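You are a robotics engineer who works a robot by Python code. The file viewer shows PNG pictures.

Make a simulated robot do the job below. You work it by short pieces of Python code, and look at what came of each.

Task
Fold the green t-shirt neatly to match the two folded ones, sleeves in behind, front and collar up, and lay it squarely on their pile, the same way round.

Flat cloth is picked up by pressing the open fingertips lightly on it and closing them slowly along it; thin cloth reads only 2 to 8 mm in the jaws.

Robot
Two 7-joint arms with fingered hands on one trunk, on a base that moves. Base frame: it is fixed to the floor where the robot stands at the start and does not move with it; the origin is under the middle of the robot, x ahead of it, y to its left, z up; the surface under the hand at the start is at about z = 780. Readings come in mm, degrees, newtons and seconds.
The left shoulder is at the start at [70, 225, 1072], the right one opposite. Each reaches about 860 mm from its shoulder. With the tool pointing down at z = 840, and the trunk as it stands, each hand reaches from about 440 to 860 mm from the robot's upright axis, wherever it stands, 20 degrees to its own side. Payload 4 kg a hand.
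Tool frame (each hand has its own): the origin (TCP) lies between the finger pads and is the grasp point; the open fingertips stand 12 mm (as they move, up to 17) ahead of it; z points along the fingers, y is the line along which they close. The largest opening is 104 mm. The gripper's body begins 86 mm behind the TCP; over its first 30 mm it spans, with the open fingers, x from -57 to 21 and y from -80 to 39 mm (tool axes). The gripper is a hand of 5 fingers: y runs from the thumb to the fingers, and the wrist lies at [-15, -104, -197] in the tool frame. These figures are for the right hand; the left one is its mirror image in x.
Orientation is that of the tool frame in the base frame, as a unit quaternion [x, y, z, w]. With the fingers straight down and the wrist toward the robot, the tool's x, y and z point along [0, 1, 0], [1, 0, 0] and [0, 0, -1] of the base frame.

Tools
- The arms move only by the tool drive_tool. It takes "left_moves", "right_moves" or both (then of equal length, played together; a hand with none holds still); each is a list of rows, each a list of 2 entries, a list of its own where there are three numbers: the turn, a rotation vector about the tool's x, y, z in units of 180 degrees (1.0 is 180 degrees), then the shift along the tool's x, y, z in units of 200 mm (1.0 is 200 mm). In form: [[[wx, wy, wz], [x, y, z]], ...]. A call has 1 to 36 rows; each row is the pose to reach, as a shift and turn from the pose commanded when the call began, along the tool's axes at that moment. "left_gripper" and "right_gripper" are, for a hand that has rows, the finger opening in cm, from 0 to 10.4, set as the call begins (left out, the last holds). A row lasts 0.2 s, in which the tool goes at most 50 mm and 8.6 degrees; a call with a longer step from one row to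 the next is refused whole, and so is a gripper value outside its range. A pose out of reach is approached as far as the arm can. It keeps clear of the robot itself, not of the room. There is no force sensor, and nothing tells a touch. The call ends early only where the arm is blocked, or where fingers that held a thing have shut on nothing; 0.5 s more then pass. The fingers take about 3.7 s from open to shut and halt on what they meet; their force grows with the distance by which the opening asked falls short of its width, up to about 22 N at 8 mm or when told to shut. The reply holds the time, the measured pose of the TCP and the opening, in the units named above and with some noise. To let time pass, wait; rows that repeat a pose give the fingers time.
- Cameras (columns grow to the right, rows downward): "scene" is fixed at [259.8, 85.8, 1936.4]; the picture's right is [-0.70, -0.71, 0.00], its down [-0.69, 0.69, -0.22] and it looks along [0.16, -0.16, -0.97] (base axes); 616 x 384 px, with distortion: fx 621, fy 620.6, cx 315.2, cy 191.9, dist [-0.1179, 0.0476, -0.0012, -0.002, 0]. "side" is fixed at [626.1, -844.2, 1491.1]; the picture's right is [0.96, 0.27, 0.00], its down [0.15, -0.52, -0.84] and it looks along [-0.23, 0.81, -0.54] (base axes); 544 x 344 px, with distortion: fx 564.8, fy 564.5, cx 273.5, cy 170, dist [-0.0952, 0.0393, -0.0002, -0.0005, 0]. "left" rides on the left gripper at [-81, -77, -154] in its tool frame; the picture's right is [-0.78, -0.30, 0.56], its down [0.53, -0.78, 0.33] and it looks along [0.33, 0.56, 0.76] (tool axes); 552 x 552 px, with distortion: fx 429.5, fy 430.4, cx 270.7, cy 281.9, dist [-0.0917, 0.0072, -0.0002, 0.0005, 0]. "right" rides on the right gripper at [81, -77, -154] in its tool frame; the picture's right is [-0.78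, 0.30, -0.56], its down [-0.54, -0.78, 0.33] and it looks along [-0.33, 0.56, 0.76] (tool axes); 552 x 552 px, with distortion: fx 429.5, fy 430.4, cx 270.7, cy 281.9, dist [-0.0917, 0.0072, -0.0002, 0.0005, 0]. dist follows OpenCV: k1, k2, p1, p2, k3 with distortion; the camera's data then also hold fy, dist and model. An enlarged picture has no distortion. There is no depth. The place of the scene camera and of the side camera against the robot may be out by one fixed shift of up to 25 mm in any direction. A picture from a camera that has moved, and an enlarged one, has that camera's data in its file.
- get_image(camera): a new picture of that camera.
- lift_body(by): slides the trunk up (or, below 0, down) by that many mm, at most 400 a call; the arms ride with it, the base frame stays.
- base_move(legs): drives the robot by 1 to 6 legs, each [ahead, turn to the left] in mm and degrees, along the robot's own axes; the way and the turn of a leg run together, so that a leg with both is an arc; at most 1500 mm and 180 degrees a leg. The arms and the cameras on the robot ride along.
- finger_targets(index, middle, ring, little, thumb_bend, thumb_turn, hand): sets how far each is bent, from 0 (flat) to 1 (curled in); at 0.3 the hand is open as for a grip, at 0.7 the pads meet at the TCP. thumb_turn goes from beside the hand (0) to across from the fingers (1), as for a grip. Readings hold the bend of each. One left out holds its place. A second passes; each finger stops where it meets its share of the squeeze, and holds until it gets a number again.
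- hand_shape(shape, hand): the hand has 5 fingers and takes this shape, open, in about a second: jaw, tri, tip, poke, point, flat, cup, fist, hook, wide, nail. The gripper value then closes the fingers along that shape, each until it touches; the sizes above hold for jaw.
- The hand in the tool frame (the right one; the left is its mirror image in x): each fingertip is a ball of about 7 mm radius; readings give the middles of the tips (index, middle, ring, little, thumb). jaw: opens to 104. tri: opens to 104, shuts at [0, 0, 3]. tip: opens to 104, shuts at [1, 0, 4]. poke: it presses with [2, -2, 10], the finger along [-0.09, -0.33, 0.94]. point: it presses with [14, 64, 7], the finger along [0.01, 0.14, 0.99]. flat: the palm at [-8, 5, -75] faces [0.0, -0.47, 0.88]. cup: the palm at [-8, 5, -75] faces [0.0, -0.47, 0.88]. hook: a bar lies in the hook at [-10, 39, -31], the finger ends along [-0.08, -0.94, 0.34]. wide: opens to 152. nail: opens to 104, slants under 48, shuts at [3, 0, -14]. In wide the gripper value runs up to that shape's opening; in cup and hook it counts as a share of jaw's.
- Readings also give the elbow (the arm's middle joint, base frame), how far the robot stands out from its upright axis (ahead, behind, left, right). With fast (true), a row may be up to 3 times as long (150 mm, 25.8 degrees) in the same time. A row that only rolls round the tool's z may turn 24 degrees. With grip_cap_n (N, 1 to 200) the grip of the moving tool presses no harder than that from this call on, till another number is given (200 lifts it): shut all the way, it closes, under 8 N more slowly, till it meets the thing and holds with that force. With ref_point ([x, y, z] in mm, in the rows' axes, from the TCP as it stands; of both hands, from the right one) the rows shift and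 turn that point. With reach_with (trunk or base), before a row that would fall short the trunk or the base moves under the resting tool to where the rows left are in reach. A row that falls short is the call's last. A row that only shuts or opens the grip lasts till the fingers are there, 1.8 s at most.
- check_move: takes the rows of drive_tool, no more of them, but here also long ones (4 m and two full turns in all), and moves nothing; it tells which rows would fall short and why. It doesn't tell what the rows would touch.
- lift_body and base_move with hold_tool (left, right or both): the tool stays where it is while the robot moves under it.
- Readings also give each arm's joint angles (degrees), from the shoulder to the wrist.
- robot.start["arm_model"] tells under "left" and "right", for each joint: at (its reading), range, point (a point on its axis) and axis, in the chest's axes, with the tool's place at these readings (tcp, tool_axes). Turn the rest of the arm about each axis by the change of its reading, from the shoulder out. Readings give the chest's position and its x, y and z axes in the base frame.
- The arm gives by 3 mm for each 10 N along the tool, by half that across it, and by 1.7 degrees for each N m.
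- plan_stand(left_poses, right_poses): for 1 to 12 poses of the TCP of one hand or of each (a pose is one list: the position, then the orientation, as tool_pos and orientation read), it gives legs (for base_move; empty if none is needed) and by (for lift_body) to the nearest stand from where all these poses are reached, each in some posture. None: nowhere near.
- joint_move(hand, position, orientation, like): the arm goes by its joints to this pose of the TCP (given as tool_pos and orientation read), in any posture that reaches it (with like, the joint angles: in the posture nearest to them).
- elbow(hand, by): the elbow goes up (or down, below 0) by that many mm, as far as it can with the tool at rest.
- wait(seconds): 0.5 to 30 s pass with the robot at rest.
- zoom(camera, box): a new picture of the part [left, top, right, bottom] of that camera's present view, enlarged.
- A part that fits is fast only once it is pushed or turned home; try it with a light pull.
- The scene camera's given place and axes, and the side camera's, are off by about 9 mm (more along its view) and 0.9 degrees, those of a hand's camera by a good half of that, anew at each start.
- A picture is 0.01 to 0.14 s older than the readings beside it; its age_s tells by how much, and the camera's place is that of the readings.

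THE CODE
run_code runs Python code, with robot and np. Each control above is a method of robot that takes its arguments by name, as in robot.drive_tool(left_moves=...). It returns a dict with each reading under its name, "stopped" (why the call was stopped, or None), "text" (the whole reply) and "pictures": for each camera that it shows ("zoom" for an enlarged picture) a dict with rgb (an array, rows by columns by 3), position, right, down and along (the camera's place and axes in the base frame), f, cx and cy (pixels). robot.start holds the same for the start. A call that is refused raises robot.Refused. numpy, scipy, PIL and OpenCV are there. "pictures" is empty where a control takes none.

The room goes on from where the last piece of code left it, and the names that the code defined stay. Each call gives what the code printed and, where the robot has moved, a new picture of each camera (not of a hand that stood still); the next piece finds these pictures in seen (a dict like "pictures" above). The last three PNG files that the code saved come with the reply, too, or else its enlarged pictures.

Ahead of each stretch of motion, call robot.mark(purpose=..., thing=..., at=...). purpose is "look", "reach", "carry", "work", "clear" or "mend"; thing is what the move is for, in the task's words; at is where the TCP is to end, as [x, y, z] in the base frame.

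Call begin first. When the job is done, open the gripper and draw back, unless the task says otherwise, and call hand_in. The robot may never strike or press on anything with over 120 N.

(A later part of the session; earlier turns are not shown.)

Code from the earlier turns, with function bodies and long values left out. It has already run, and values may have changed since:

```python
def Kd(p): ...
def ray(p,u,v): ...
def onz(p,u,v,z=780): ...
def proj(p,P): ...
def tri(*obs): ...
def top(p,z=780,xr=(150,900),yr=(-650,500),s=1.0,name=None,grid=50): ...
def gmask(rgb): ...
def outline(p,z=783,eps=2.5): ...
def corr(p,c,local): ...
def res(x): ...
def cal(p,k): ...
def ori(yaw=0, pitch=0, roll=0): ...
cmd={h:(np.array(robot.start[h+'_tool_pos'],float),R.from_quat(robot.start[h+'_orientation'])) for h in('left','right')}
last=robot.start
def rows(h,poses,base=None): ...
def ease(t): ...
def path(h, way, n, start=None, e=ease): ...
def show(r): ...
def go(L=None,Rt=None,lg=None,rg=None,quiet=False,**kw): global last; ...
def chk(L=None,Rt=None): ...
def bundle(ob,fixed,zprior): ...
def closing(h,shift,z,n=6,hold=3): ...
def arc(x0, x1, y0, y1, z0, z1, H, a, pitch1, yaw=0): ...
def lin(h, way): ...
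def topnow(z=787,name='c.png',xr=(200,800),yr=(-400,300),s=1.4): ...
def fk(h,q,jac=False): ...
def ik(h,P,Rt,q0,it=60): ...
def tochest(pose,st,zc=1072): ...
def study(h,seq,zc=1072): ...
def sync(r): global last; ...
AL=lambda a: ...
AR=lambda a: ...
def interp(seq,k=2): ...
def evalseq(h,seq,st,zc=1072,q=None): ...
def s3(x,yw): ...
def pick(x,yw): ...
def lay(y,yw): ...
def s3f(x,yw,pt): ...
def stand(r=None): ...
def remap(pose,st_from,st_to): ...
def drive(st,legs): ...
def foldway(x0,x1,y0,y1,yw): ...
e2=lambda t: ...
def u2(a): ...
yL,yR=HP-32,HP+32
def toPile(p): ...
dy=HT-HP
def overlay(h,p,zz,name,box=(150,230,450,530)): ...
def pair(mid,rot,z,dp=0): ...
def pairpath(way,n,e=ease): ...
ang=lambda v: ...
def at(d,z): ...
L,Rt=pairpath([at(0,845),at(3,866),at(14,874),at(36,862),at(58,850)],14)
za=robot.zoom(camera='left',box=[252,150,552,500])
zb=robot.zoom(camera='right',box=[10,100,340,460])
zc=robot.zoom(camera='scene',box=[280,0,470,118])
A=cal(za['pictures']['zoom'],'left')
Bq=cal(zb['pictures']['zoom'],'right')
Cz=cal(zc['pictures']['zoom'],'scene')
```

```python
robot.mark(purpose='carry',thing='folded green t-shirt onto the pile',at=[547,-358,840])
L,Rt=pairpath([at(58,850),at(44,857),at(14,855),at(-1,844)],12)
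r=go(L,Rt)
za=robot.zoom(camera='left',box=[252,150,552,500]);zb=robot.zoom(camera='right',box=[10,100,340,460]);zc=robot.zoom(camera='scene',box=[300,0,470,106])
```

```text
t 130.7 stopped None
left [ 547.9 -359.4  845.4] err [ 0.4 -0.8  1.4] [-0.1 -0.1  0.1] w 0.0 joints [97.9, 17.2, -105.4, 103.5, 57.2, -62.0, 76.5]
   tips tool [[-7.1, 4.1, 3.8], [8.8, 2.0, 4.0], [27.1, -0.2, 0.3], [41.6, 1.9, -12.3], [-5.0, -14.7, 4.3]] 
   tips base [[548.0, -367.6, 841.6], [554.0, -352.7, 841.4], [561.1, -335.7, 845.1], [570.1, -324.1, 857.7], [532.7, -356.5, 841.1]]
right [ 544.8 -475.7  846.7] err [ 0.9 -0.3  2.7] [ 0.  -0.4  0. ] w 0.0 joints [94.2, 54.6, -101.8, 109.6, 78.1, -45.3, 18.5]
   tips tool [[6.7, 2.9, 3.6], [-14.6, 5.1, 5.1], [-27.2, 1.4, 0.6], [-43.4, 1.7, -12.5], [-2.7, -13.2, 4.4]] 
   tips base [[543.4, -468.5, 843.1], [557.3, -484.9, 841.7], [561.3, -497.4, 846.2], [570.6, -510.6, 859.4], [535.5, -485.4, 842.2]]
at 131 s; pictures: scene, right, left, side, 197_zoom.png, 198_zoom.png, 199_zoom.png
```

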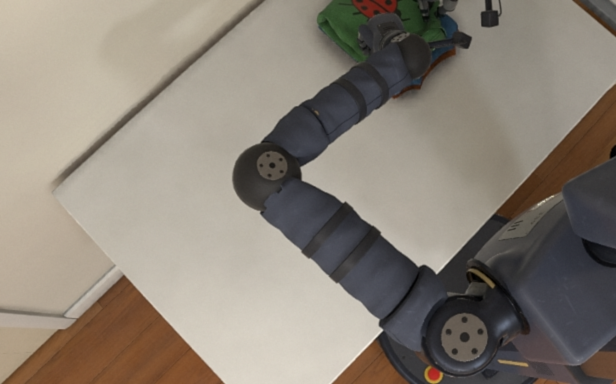

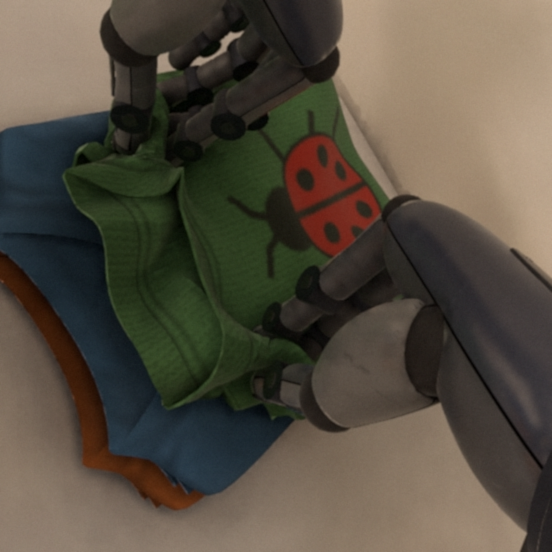

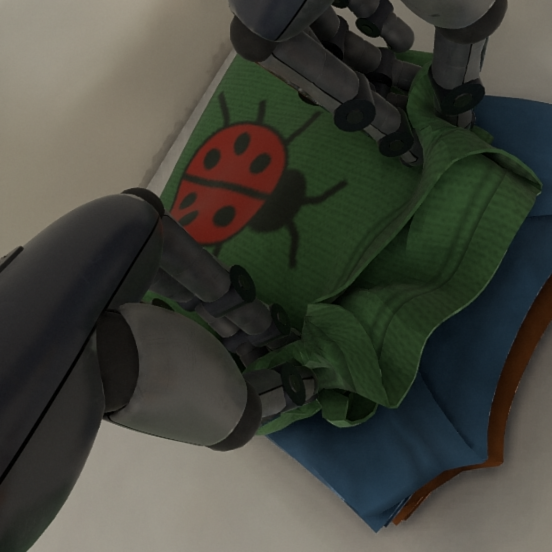

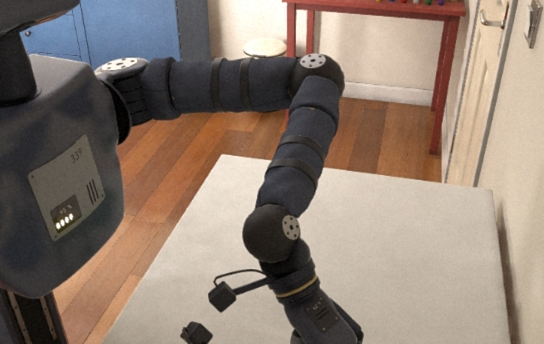

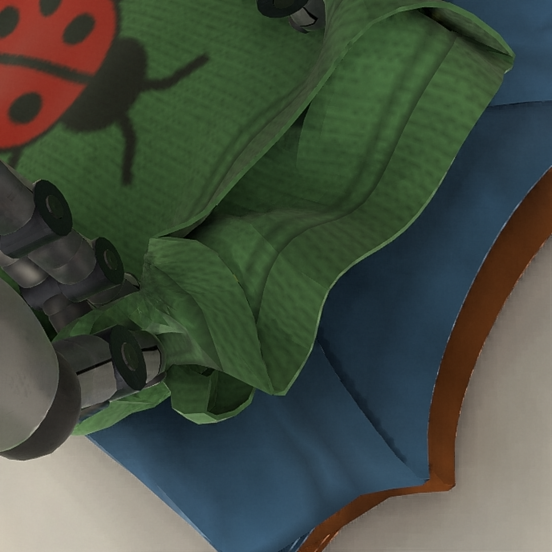

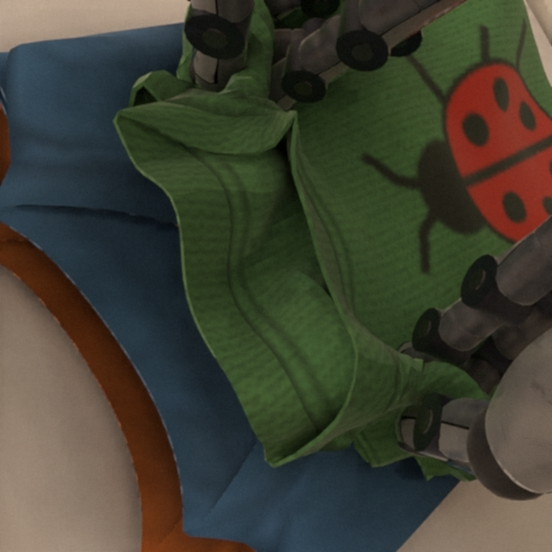

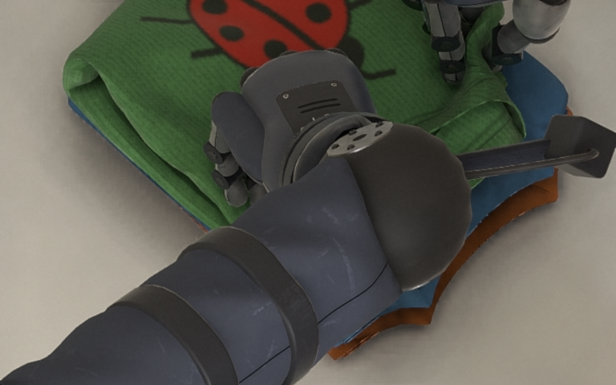

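```python
aL,aR=yL+dy,yR+dy
def spread(h,a,s,z1,pitch,n,hold):
    p,r0=cmd[h];out=[]
    for i in range(n+hold):
        t=min(1,(i+1)/n);q=p-u2(a)*s*t;q[2]=p[2]+(z1-p[2])*t;out.append((q,ori(a,pitch*t)))
    return out
r=go(spread('left',aL,25,842,3,10,3),spread('right',aR,25,843,3,10,3),lg=60,rg=60)
za=robot.zoom(camera='left',box=[200,150,552,552]);zb=robot.zoom(camera='right',box=[0,60,380,520]);zc=robot.zoom(camera='scene',box=[300,0,470,106])
```

```text
t 135.8 stopped None
left [ 526.1 -347.5  842.5] err [ 0.3 -1.3  0.5] [ 0.2 -0.1  0.1] w 59.7 joints [97.3, 19.8, -105.9, 111.3, 50.3, -64.7, 82.8]
   tips tool [[-5.5, 37.6, 4.2], [11.3, 36.6, 2.9], [27.4, 38.2, -1.1], [42.5, 39.8, -11.2], [0.3, -37.6, 3.3]] 
   tips base [[556.2, -370.9, 840.3], [563.6, -355.8, 841.6], [572.7, -342.5, 845.7], [581.1, -329.9, 856.0], [493.8, -328.8, 837.2]]
right [ 523.4 -490.2  842.9] err [ 0.1 -0.7 -0.1] [ 0.1 -0.   0. ] w 61.2 joints [92.8, 60.8, -101.7, 114.8, 75.5, -42.2, 18.4]
   tips tool [[7.3, 35.9, 4.0], [-11.2, 37.4, 4.0], [-27.5, 38.0, 0.3], [-43.2, 39.9, -11.0], [0.2, -38.0, 2.7]] 
   tips base [[549.1, -463.8, 840.8], [560.7, -478.3, 840.9], [570.3, -491.5, 844.6], [580.2, -503.8, 856.0], [492.1, -511.3, 838.2]]
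at 136 s; pictures: scene, right, left, side, 202_zoom.png, 203_zoom.png, 204_zoom.png
```

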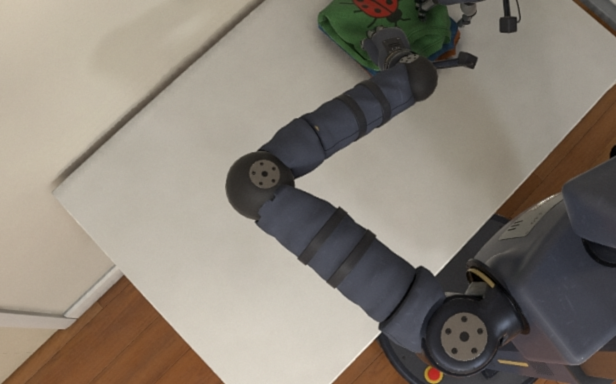

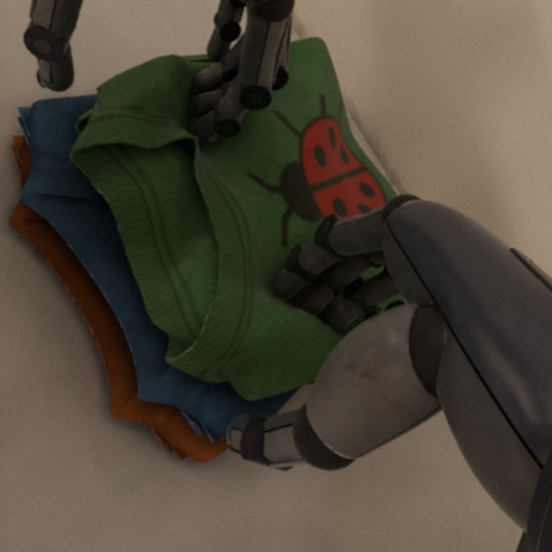

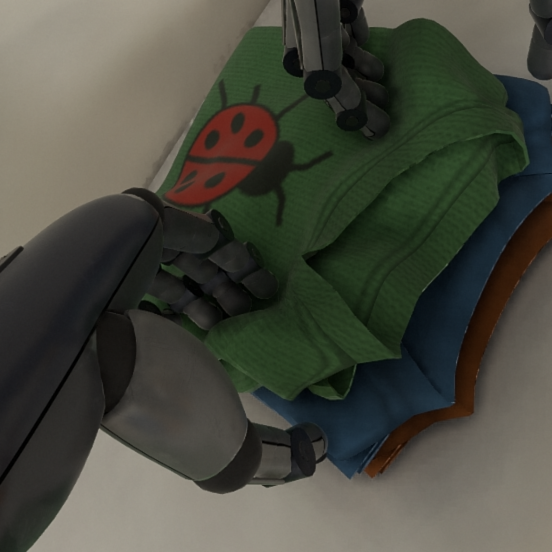

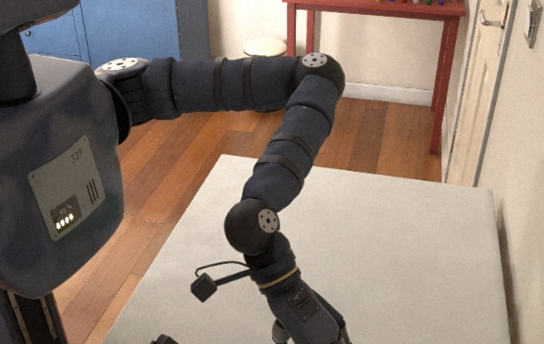

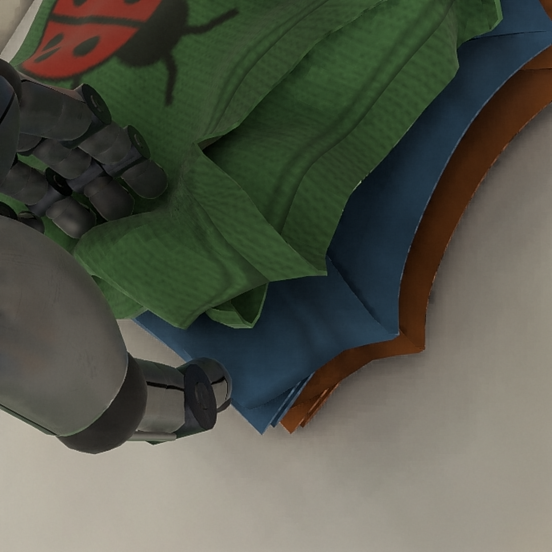

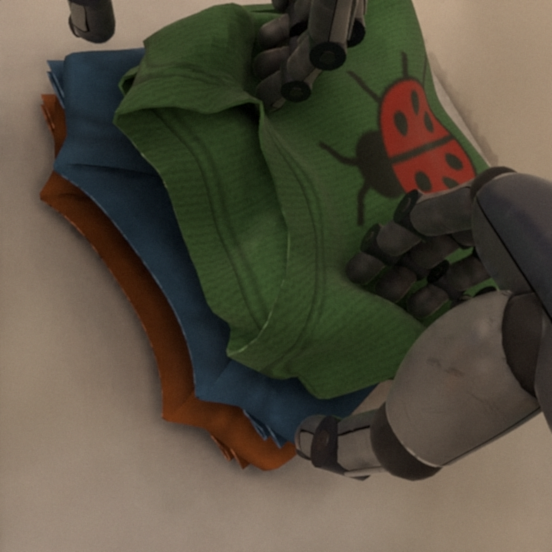

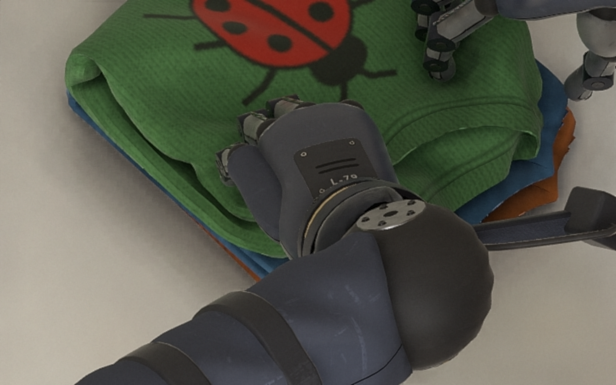

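```python
A=cal(za['pictures']['zoom'],'left');Bq=cal(zb['pictures']['zoom'],'right');Cz=cal(zc['pictures']['zoom'],'scene')
Lw=cal(seen['left'],'left');Rw=cal(seen['right'],'right')
for n,a,b in(('collar tip L',(326,274),(114,121)),('collar tip R',(498,22),(228,353)),('sh corner L',(184,328),(144,41)),('hem corner L',(252,327),(121,86)),('neck kink',(199,146),(261,103)),('ant R',(236,10),(360,223)),('ant L',(169,104),(320,143)),
  ('blue tip L',(398,335),(55,172)),('orange tip L',(426,350),(40,198)),('blue hem L',(261,433),(48,61)),('back collar kink',(457,67),(226,322)),('hump L',(76,254),(228,4))):
    X,e=tri((A,*a),(Bq,*b));print(n,X.round(),e)
print('sh corner R',tri((Lw,505,88),(Rw,249,400)),tri((Bq,320,398),(Cz,540,75)))
print('blue tip R',tri((Bq,200,401),(Cz,551,170)),'blue sh R',tri((Bq,290,443),(Cz,566,92)))
print('spots',[tri((Lw,*a),(Rw,*b))[0].round().tolist() for a,b in(((255,137),(337,207)),((241,183),(320,160)) ,((214,182),(320,160)),((216,139),(367,189)))])
zl=robot.zoom(camera='left',box=[372,0,552,180]);zr=robot.zoom(camera='right',box=[40,20,240,220])
```

```text
collar tip L [ 478. -377.  843.] [1.3, 1.3]
collar tip R [ 481. -469.  831.] [0.7, 0.7]
sh corner L [ 512. -337.  835.] [1.1, 1.1]
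hem corner L [ 498. -350.  825.] [1.6, 1.6]
neck kink [ 527. -390.  862.] [1.3, 1.3]
ant R [ 564. -445.  842.] [0.0, 0.0]
ant L [ 570. -401.  841.] [0.4, 0.4]
blue tip L [ 464. -374.  808.] [1.5, 1.5]
orange tip L [ 460. -375.  791.] [1.8, 1.8]
blue hem L [ 484. -321.  806.] [1.7, 1.7]
back collar kink [ 490. -457.  820.] [2.0, 2.0]
hump L [ 547. -337.  858.] [1.5, 1.5]
sh corner R (array([ 505.33857046, -501.68576885,  832.47160883]), [0.0, 0.0]) (array([ 509.91830919, -503.97318513,  828.75541416]), [2.7, 2.7])
blue tip R (array([ 472.2850771 , -478.97363516,  809.34465664]), [0.2, 0.2]) blue sh R (array([ 494.98033579, -512.98219661,  817.60938079]), [2.8, 2.8])
spots [[614.0, -438.0, 850.0], [603.0, -411.0, 856.0], [627.0, -406.0, 848.0], [659.0, -433.0, 845.0]]
at 136 s; pictures: 206_zoom.png, 207_zoom.png
```

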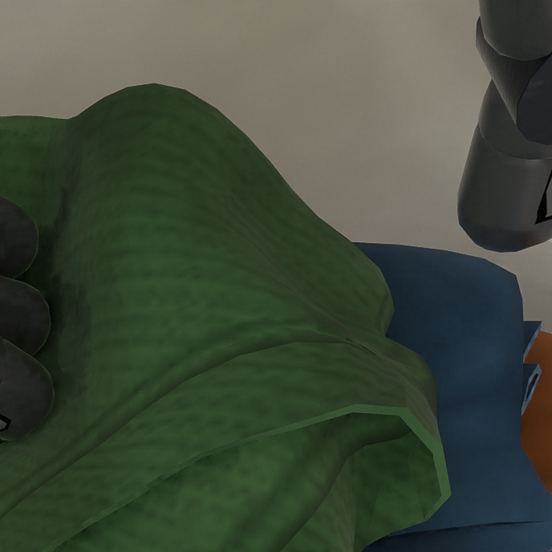

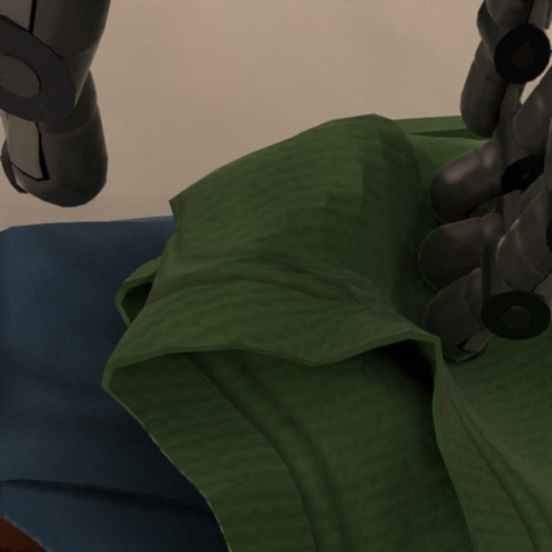

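```python
def bythumb(T,a,pitch,w):
    o=ori(a,pitch);return (np.array(T,float)-o.apply([0,-(w/2+7.5),3]),o)
bL,bR=-42,45
robot.mark(purpose='work',thing='smooth the shoulder corners of the green t-shirt on the pile',at=[525,-352,834])
wl=32
L=lin('left',[(*bythumb([494,-330,852],aL-2,3,60),2),(*bythumb([517,-345,852],bL,10,wl),5),(*bythumb([518,-346,830],bL,15,wl),4)])
Rt=lin('right',[(*bythumb([492,-511,852],aR+2,3,60),2),(*bythumb([513,-497,852],bR,10,wl),5),(*bythumb([514,-496,831],bR,14,wl),4)])
print(L[-1][0],Rt[-1][0]);chk(L,Rt)
r=go(L,Rt,lg=wl,rg=wl)
za=robot.zoom(camera='left',box=[200,150,552,552]);zb=robot.zoom(camera='right',box=[0,60,380,520])
```

```text
[ 534.29181522 -360.66921631  838.98002504] [ 529.61021932 -480.38978068  839.59605173]
every row is in reach
left fingertips at the last pose, as now bent (base frame): [[557.0, -391.0, 845.0], [568.0, -378.0, 846.0], [579.0, -366.0, 849.0], [589.0, -354.0, 861.0], [507.0, -338.0, 826.0]]
right fingertips at the last pose, as now bent (base frame): [[551.0, -451.0, 844.0], [563.0, -463.0, 845.0], [575.0, -475.0, 849.0], [585.0, -486.0, 861.0], [504.0, -506.0, 827.0]]
clock: 138.0
left_tool_pos: [534.0, -361.3, 852.6]
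left_orientation: [0.909, 0.405, 0.042, 0.091]
left_gripper_width: 28.8
left_shape: jaw
left_bend: [0.58, 0.58, 0.58, 0.6, 0.58, 1.0]
left_fingertips: [[-5.8, 22.7, 4.2], [11.0, 22.8, 4.8], [27.5, 22.9, 0.5], [41.5, 23.0, -11.4], [0.0, -24.4, 4.0]]
left_joint angles: [96.3, 23.8, -106.6, 113.3, 40.7, -53.4, 77.0]
left_elbow: [449.0, 44.0, 1106.0]
right_tool_pos: [529.4, -481.3, 852.5]
right_orientation: [0.38, 0.92, 0.091, 0.037]
right_gripper_width: 32.4
right_shape: jaw
right_bend: [0.58, 0.58, 0.57, 0.58, 0.58, 1.0]
right_fingertips: [[6.4, 23.3, 4.6], [-11.0, 23.1, 4.3], [-28.0, 23.9, 0.6], [-42.7, 25.1, -11.9], [-0.2, -23.6, 3.4]]
right_joint angles: [89.5, 63.3, -99.0, 112.4, 90.4, -33.2, -5.4]
right_elbow: [200.0, -782.0, 1073.0]
left joints allow a turn about the tool's z of: [30.0, -120.0]
right joints allow a turn about the tool's z of: [0.0, -170.0]
trunk travel left (down, up): [-573.0, 367.0]
robot x, y, heading: [33.2, -244.5, -7.1]
stands out: [590.0, 270.0, 410.0, 580.0]
chest position: [31.0, -245.7, 1077.7]
chest axes: [[0.9918, -0.1276, -0.0003], [0.1276, 0.9918, 0.0002], [0.0003, -0.0002, 1.0]]
stopped in row 9 (left hand): the held thing left the tool; the commanded pose is now the measured one
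t 138.0 stopped stopped in row 9 (left hand): the held thing left the tool; the commanded pose is now the measured one
left [ 534.  -361.3  852.6] err [-0.3 -0.6 13.6] [2.5 2.5 0.1] w 28.8 joints [96.3, 23.8, -106.6, 113.3, 40.7, -53.4, 77.0]
   tips tool [[-5.8, 22.7, 4.2], [11.0, 22.8, 4.8], [27.5, 22.9, 0.5], [41.5, 23.0, -11.4], [0.0, -24.4, 4.0]] 
   tips base [[547.3, -381.0, 853.0], [558.7, -368.7, 852.5], [569.1, -355.9, 856.7], [576.8, -344.0, 868.5], [516.8, -345.8, 843.8]]
right [ 529.4 -481.3  852.5] err [-0.2 -0.9 12.9] [-1.9  2.   0.1] w 32.4 joints [89.5, 63.3, -99.0, 112.4, 90.4, -33.2, -5.4]
   tips tool [[6.4, 23.3, 4.6], [-11.0, 23.1, 4.3], [-28.0, 23.9, 0.6], [-42.7, 25.1, -11.9], [-0.2, -23.6, 3.4]] 
   tips base [[541.6, -460.0, 852.6], [553.8, -472.4, 852.8], [565.9, -484.4, 856.6], [575.4, -495.6, 869.0], [513.7, -497.4, 844.6]]
at 138 s; pictures: scene, right, left, side, 210_zoom.png, 211_zoom.png
```

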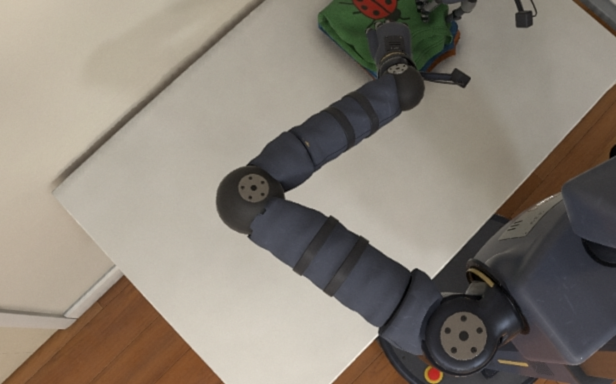

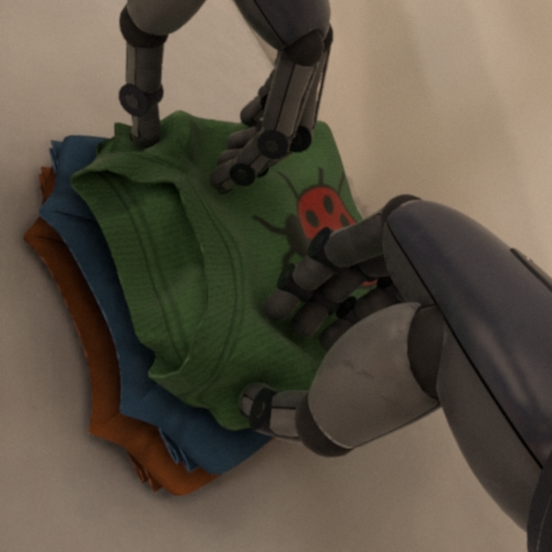

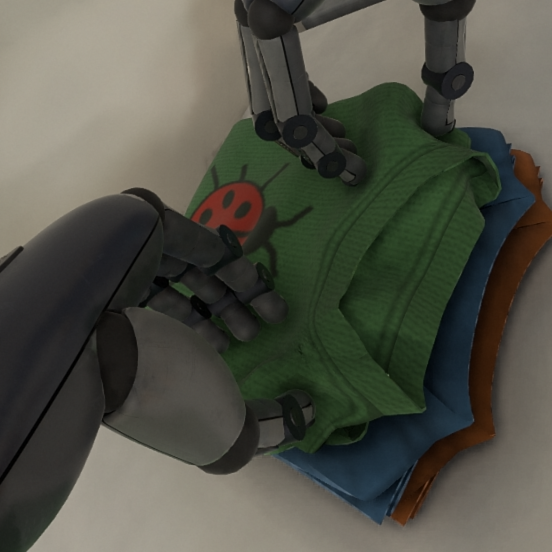

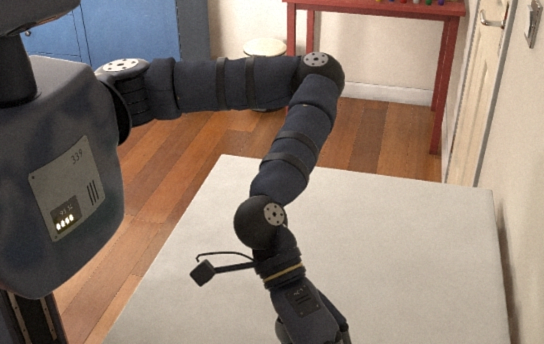

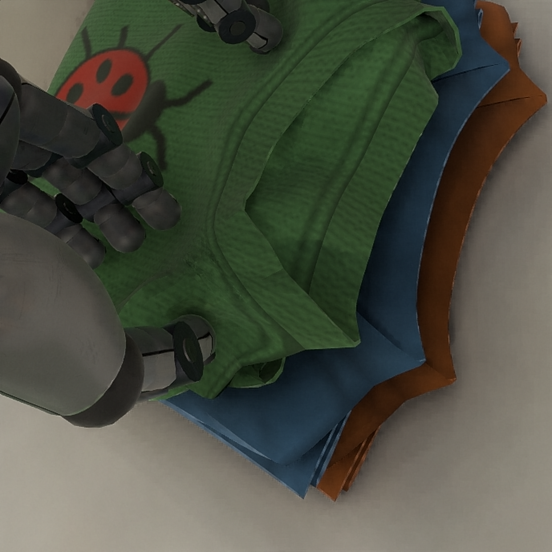

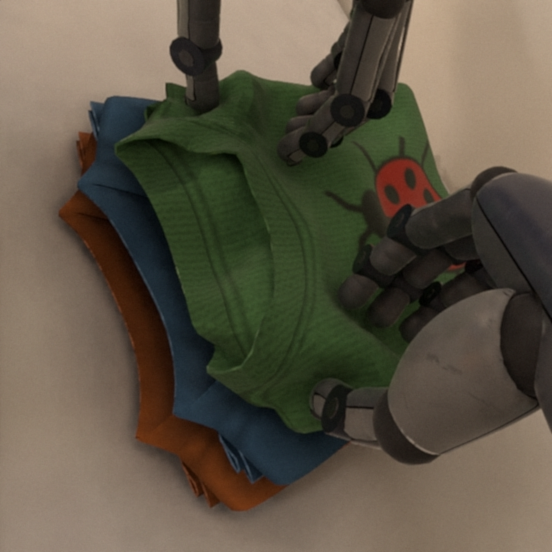

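```python
sync(last)
wl=32
r=go(path('left',[bythumb([518,-346,830],bL,15,wl)],4),path('right',[bythumb([514,-496,831],bR,14,wl)],4))
```

```text
t 139.3 stopped None
left [ 532.6 -360.3  844.1] err [-1.7  0.4  5.1] [ 0.1  0.1 -0. ] w 32.7 joints [93.0, 25.1, -106.5, 114.8, 32.9, -53.6, 80.1]
   tips tool [[-5.8, 22.7, 4.2], [11.0, 22.8, 4.8], [27.0, 24.7, -0.2], [42.8, 25.8, -12.5], [-0.2, -24.0, 2.0]] 
   tips base [[545.8, -380.0, 845.9], [557.2, -367.7, 845.3], [568.4, -356.2, 850.7], [577.4, -343.1, 862.8], [515.6, -345.3, 836.0]]
right [ 528.7 -480.2  843. ] err [-0.9  0.2  3.4] [-0.  -0.2  0.1] w 33.3 joints [87.0, 64.2, -99.1, 112.6, 89.5, -28.8, -6.9]
   tips tool [[6.4, 23.3, 4.6], [-11.0, 23.1, 4.3], [-28.0, 23.9, 0.6], [-42.7, 25.1, -11.9], [-0.1, -22.6, 2.7]] 
   tips base [[540.9, -458.9, 844.2], [553.0, -471.4, 844.5], [565.0, -483.5, 848.3], [574.0, -495.1, 860.8], [513.8, -495.3, 834.9]]
at 139 s; pictures: scene, right, left, side
```

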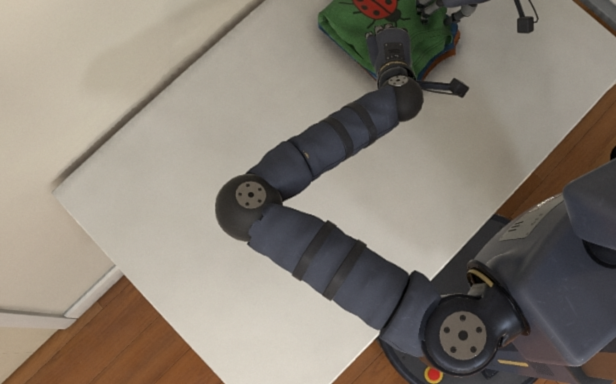

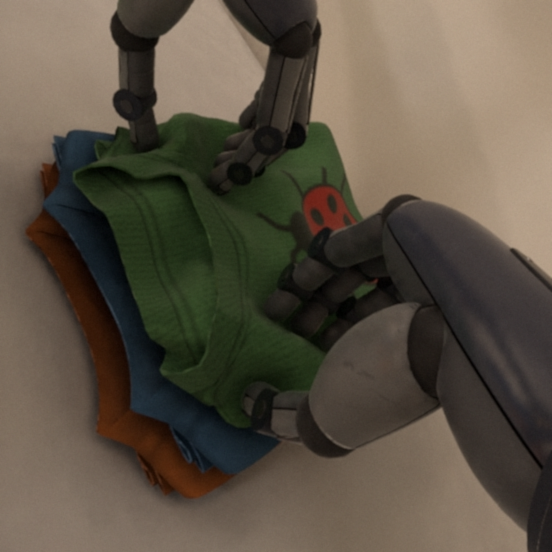

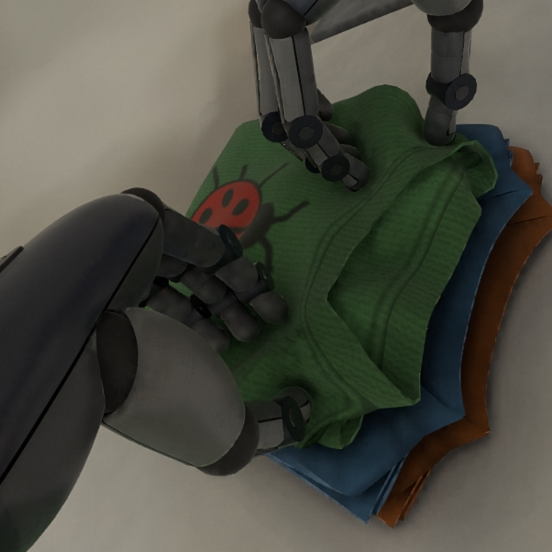

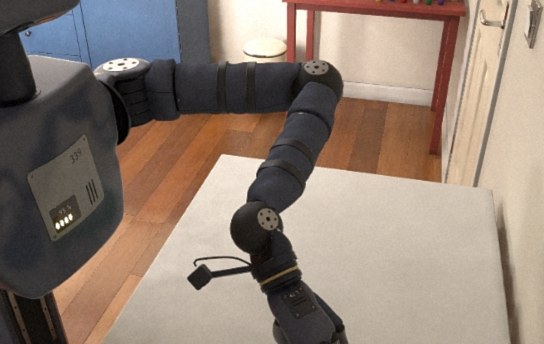

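```python
def thumbspread(T0,T1,a,p0,p1,w0,w1,n,hold):
    out=[]
    for i in range(n+hold):
        t=min(1,(i+1)/n);out.append(bythumb(np.array(T0)+(np.array(T1)-np.array(T0))*t,a,p0+(p1-p0)*t,w0+(w1-w0)*t))
    return out
L=thumbspread([517,-346,834],[502,-330,831],bL,15,13,32,56,5,2);Rt=thumbspread([514,-496,833],[499,-511,830.5],bR,14,13,32,56,5,2)
r=go(L,Rt,lg=56,rg=56)
za=robot.zoom(camera='left',box=[200,150,552,552]);zb=robot.zoom(camera='right',box=[0,60,380,520]);zc=robot.zoom(camera='scene',box=[300,0,470,106])
```

```text
t 141.2 stopped None
left [ 527.2 -353.2  842.5] err [-0.  -0.5  0.6] [-0.2 -0.3  0.2] w 31.2 joints [93.6, 25.8, -106.6, 116.2, 34.7, -54.5, 79.5]
   tips tool [[-6.1, 20.7, 4.1], [11.5, 22.1, 4.9], [26.1, 18.0, 0.7], [43.7, 20.5, -13.5], [0.4, -22.3, 3.1]] 
   tips base [[538.9, -371.8, 843.3], [551.7, -359.7, 842.8], [557.8, -345.5, 846.0], [568.8, -331.8, 860.4], [511.8, -338.9, 834.3]]
right [ 522.9 -486.6  841.9] err [-0.1  0.4  0.5] [-0.1 -0.1  0.2] w 37.5 joints [87.2, 65.4, -99.0, 113.4, 90.1, -30.1, -7.6]
   tips tool [[6.1, 25.8, 4.4], [-11.3, 25.8, 3.3], [-28.8, 21.2, 0.2], [-42.7, 22.6, -12.2], [-0.3, -23.9, 2.4]] 
   tips base [[537.0, -463.8, 843.4], [549.2, -476.2, 844.5], [557.9, -492.2, 846.5], [566.8, -503.0, 858.9], [507.1, -503.0, 834.2]]
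at 141 s; pictures: scene, right, left, side, 216_zoom.png, 217_zoom.png, 218_zoom.png
```

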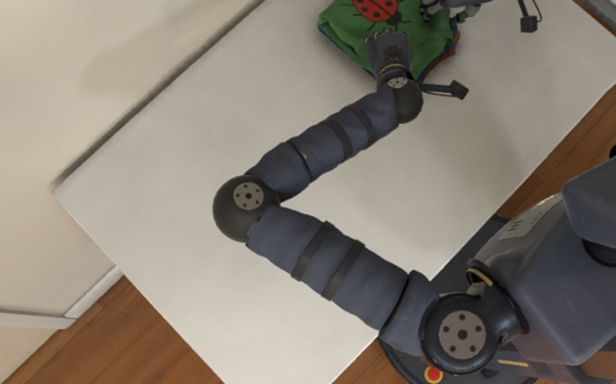

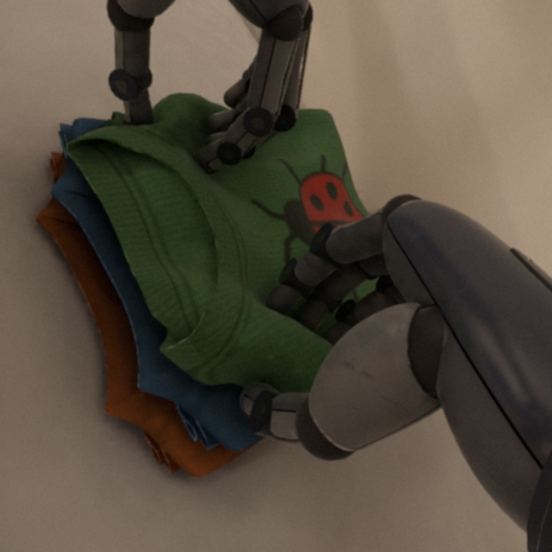

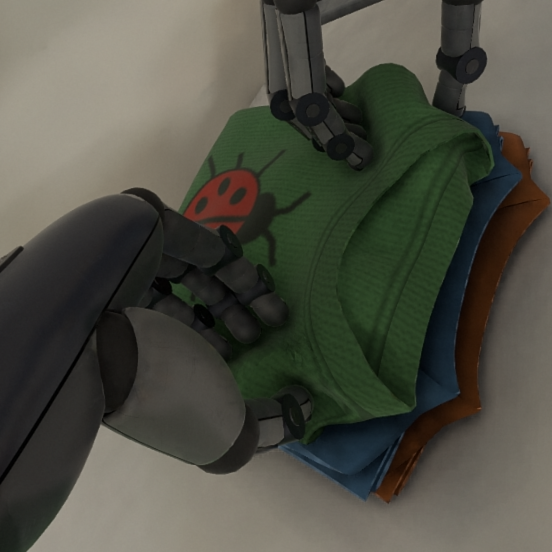

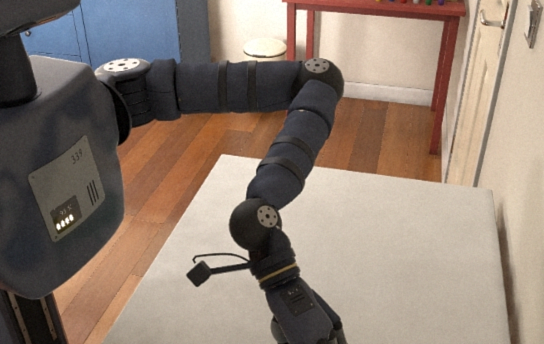

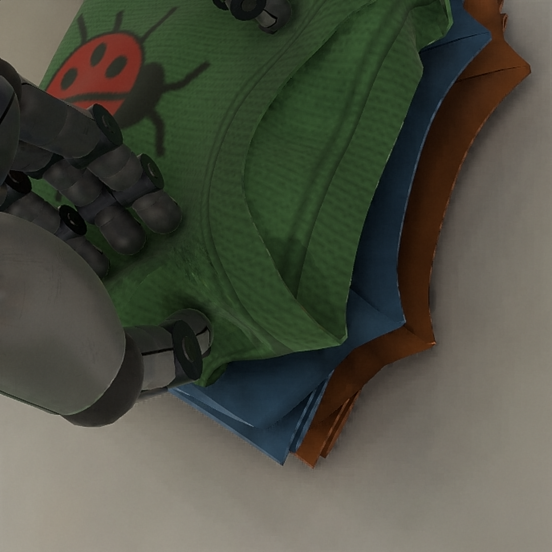

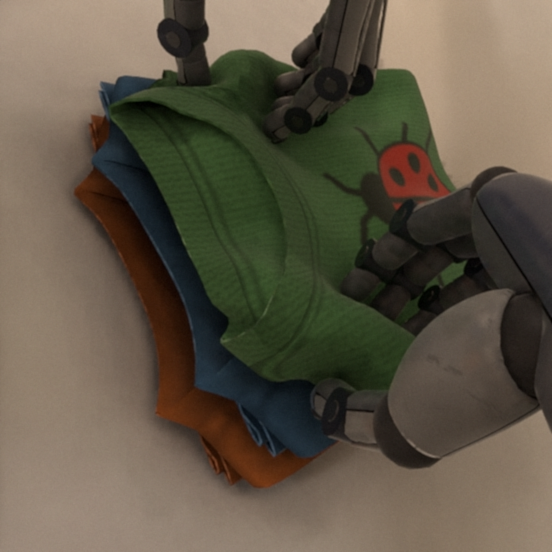

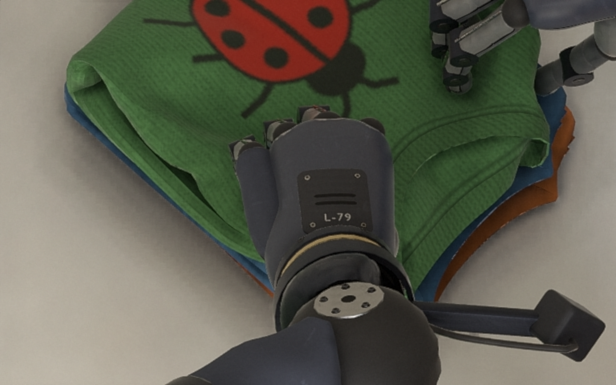

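```python
print(r['text'])
g=robot.get_image(camera='right');print(g['text']);print(g.keys())
za=robot.zoom(camera='left',box=[330,20,530,220]);zb=robot.zoom(camera='right',box=[140,260,360,480]);zc=robot.zoom(camera='right',box=[50,50,250,250])
```

```text
clock: 141.2
left_tool_pos: [527.2, -353.2, 842.5]
left_orientation: [0.907, 0.406, 0.048, 0.106]
left_gripper_width: 31.2
left_shape: jaw
left_bend: [0.59, 0.58, 0.62, 0.62, 0.57, 1.0]
left_fingertips: [[-6.1, 20.7, 4.1], [11.5, 22.1, 4.9], [26.1, 18.0, 0.7], [43.7, 20.5, -13.5], [0.4, -22.3, 3.1]]
left_joint angles: [93.6, 25.8, -106.6, 116.2, 34.7, -54.5, 79.5]
left_elbow: [448.0, 55.0, 1091.0]
right_tool_pos: [522.9, -486.6, 841.9]
right_orientation: [0.379, 0.919, 0.104, 0.044]
right_gripper_width: 37.5
right_shape: jaw
right_bend: [0.56, 0.56, 0.6, 0.6, 0.56, 1.0]
right_fingertips: [[6.1, 25.8, 4.4], [-11.3, 25.8, 3.3], [-28.8, 21.2, 0.2], [-42.7, 22.6, -12.2], [-0.3, -23.9, 2.4]]
right_joint angles: [87.2, 65.4, -99.0, 113.4, 90.1, -30.1, -7.6]
right_elbow: [188.0, -787.0, 1067.0]
left joints allow a turn about the tool's z of: [50.0, -120.0]
right joints allow a turn about the tool's z of: [0.0, -170.0]
trunk travel left (down, up): [-573.0, 367.0]
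robot x, y, heading: [33.2, -244.5, -7.1]
stands out: [580.0, 270.0, 420.0, 590.0]
chest position: [30.9, -245.6, 1077.7]
chest axes: [[0.9918, -0.1275, -0.0002], [0.1275, 0.9918, 0.0], [0.0002, 0.0, 1.0]]
taken
dict_keys(['stopped', 'text', 'taken', 'pictures'])
at 141 s; pictures: 221_zoom.png, 222_zoom.png, 223_zoom.png
```

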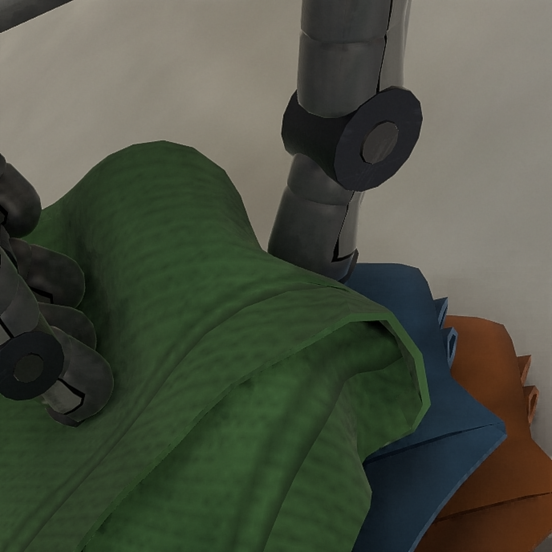

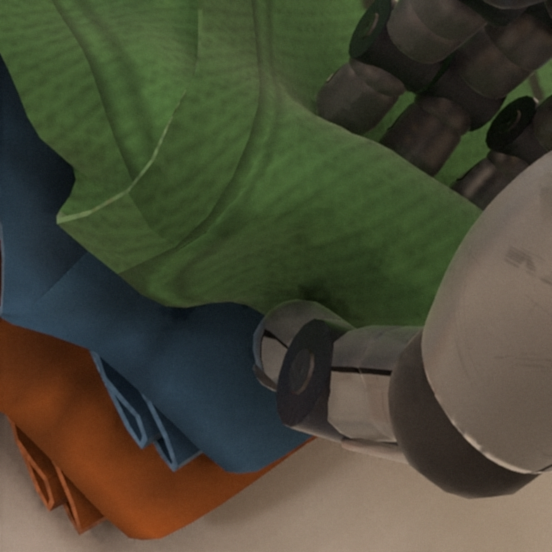

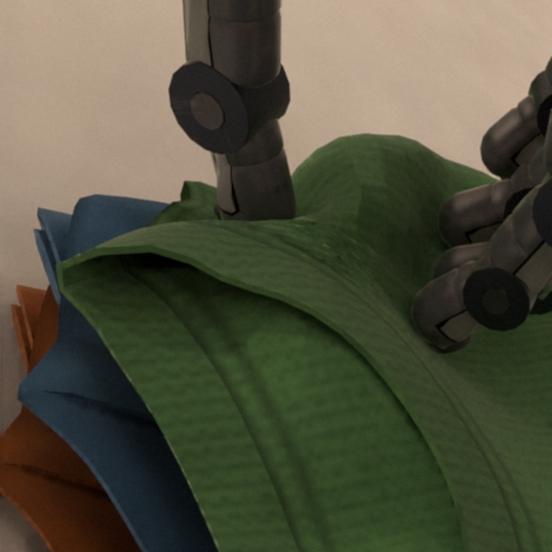

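```python
robot.mark(purpose='mend',thing='shoulder corners of the green t-shirt',at=[520,-350,845])
L=path('left',[bythumb([510,-337,833],bL,26,31)],6)
Rt=path('right',[bythumb([504,-506,846],bR,18,37),bythumb([502,-508,868],bR,24,37)],6)
chk(L,Rt)
r=go(L,Rt)
za=robot.zoom(camera='left',box=[200,150,552,552]);zb=robot.zoom(camera='right',box=[40,180,380,520]);zc=robot.zoom(camera='scene',box=[300,0,470,106])
```

```text
every row is in reach
left fingertips at the last pose, as now bent (base frame): [[535.0, -368.0, 852.0], [547.0, -356.0, 852.0], [554.0, -340.0, 854.0], [562.0, -326.0, 867.0], [510.0, -337.0, 834.0]]
right fingertips at the last pose, as now bent (base frame): [[531.0, -470.0, 888.0], [543.0, -482.0, 888.0], [551.0, -498.0, 890.0], [559.0, -511.0, 902.0], [503.0, -507.0, 870.0]]
t 142.7 stopped None
left [ 523.5 -349.6  846.2] err [-0.9  0.4  0.4] [-0.1  0.1  0.2] w 29.4 joints [86.1, 30.5, -106.0, 122.5, 11.1, -56.9, 88.7]
   tips tool [[-6.1, 20.0, 4.1], [10.9, 19.9, 3.8], [27.3, 16.0, 0.1], [42.7, 17.1, -13.1], [-0.1, -22.0, 2.4]] 
   tips base [[534.2, -367.3, 851.3], [545.3, -354.5, 851.5], [552.5, -338.9, 853.1], [559.2, -324.2, 865.4], [509.5, -337.2, 834.4]]
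right [ 517.3 -492.   881.3] err [-0.6  0.1 -0. ] [-0.2 -0.1 -0.1] w 54.9 joints [84.3, 72.4, -94.5, 117.2, 100.1, -22.0, -18.7]
   tips tool [[6.3, 34.8, 3.4], [-10.5, 35.1, 4.2], [-27.8, 34.6, -0.4], [-43.2, 38.3, -12.0], [0.0, -36.4, 3.3]] 
   tips base [[536.3, -464.1, 892.3], [548.6, -475.6, 891.7], [559.2, -489.4, 895.8], [569.1, -501.3, 907.9], [494.7, -514.6, 863.5]]
at 143 s; pictures: scene, right, left, side, 226_zoom.png, 227_zoom.png, 228_zoom.png
```

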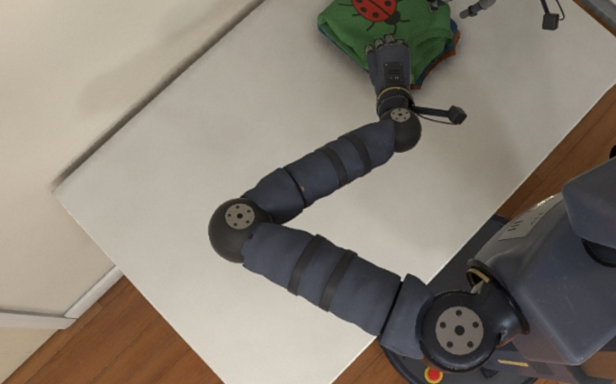

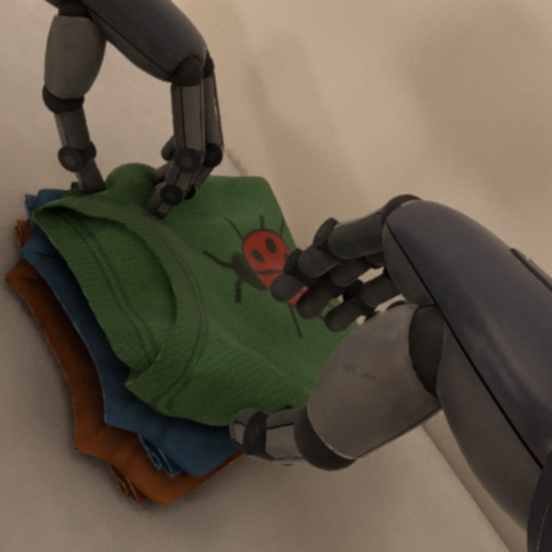

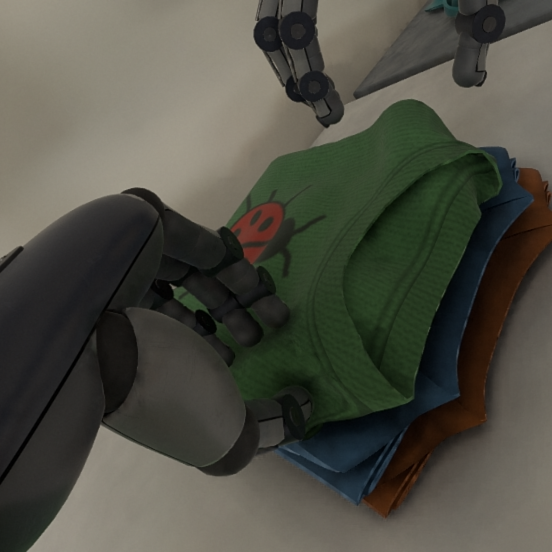

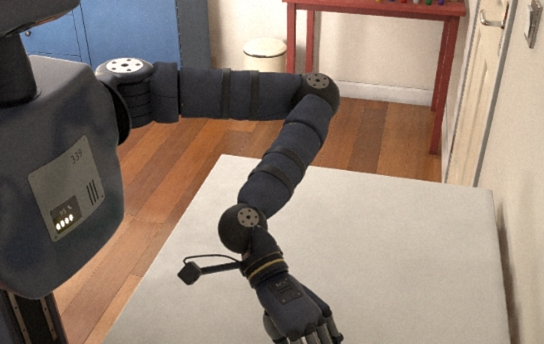

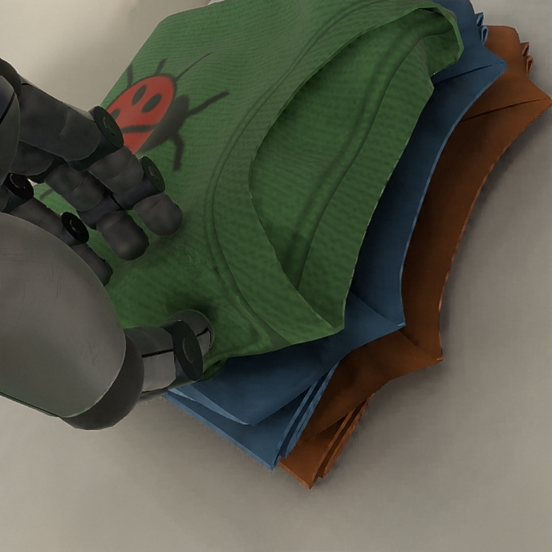

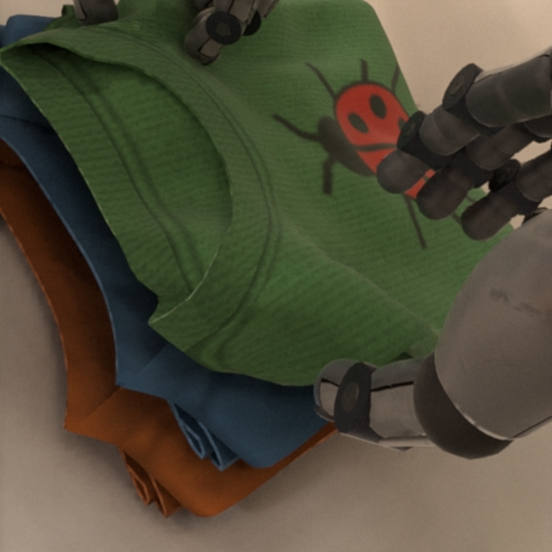

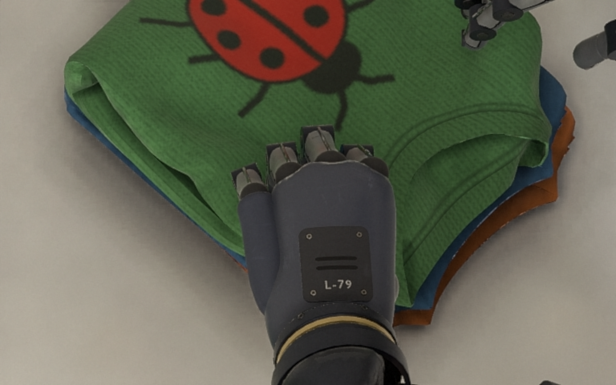

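```python
L=path('left',[bythumb([508,-335,850],bL,28,31),bythumb([506,-334,868],bL,30,31)],6)
r=go(L)
za=robot.zoom(camera='left',box=[180,60,552,552]);zb=robot.zoom(camera='right',box=[20,140,380,520]);zc=robot.zoom(camera='scene',box=[300,0,470,106])
```

```text
t 144.4 stopped None
left [ 519.7 -346.3  882.3] err [0.  0.  0.2] [0.3 0.1 0.2] w 54.6 joints [87.7, 32.6, -103.2, 126.5, 10.6, -59.1, 88.2]
   tips tool [[-6.0, 34.2, 4.0], [10.4, 35.0, 4.8], [27.5, 35.6, 0.0], [42.4, 36.4, -11.8], [0.1, -35.8, 3.7]] 
   tips base [[539.3, -371.9, 895.8], [551.0, -360.4, 895.5], [561.0, -346.4, 900.1], [567.1, -331.9, 910.7], [498.0, -326.7, 861.3]]
right [ 517.5 -491.9  881. ] err [-0.4  0.2 -0.3] [-0.2 -0.1 -0.1] w 54.9 joints [84.3, 72.4, -94.5, 117.1, 100.1, -22.0, -18.7]
   tips tool [[6.3, 34.8, 3.4], [-10.5, 35.1, 4.2], [-27.8, 34.6, -0.4], [-43.2, 38.3, -12.0], [0.0, -36.4, 3.3]] 
   tips base [[536.5, -464.0, 892.0], [548.8, -475.5, 891.4], [559.4, -489.3, 895.5], [569.3, -501.2, 907.6], [494.9, -514.5, 863.2]]
at 144 s; pictures: scene, left, side, 231_zoom.png, 232_zoom.png, 233_zoom.png
```

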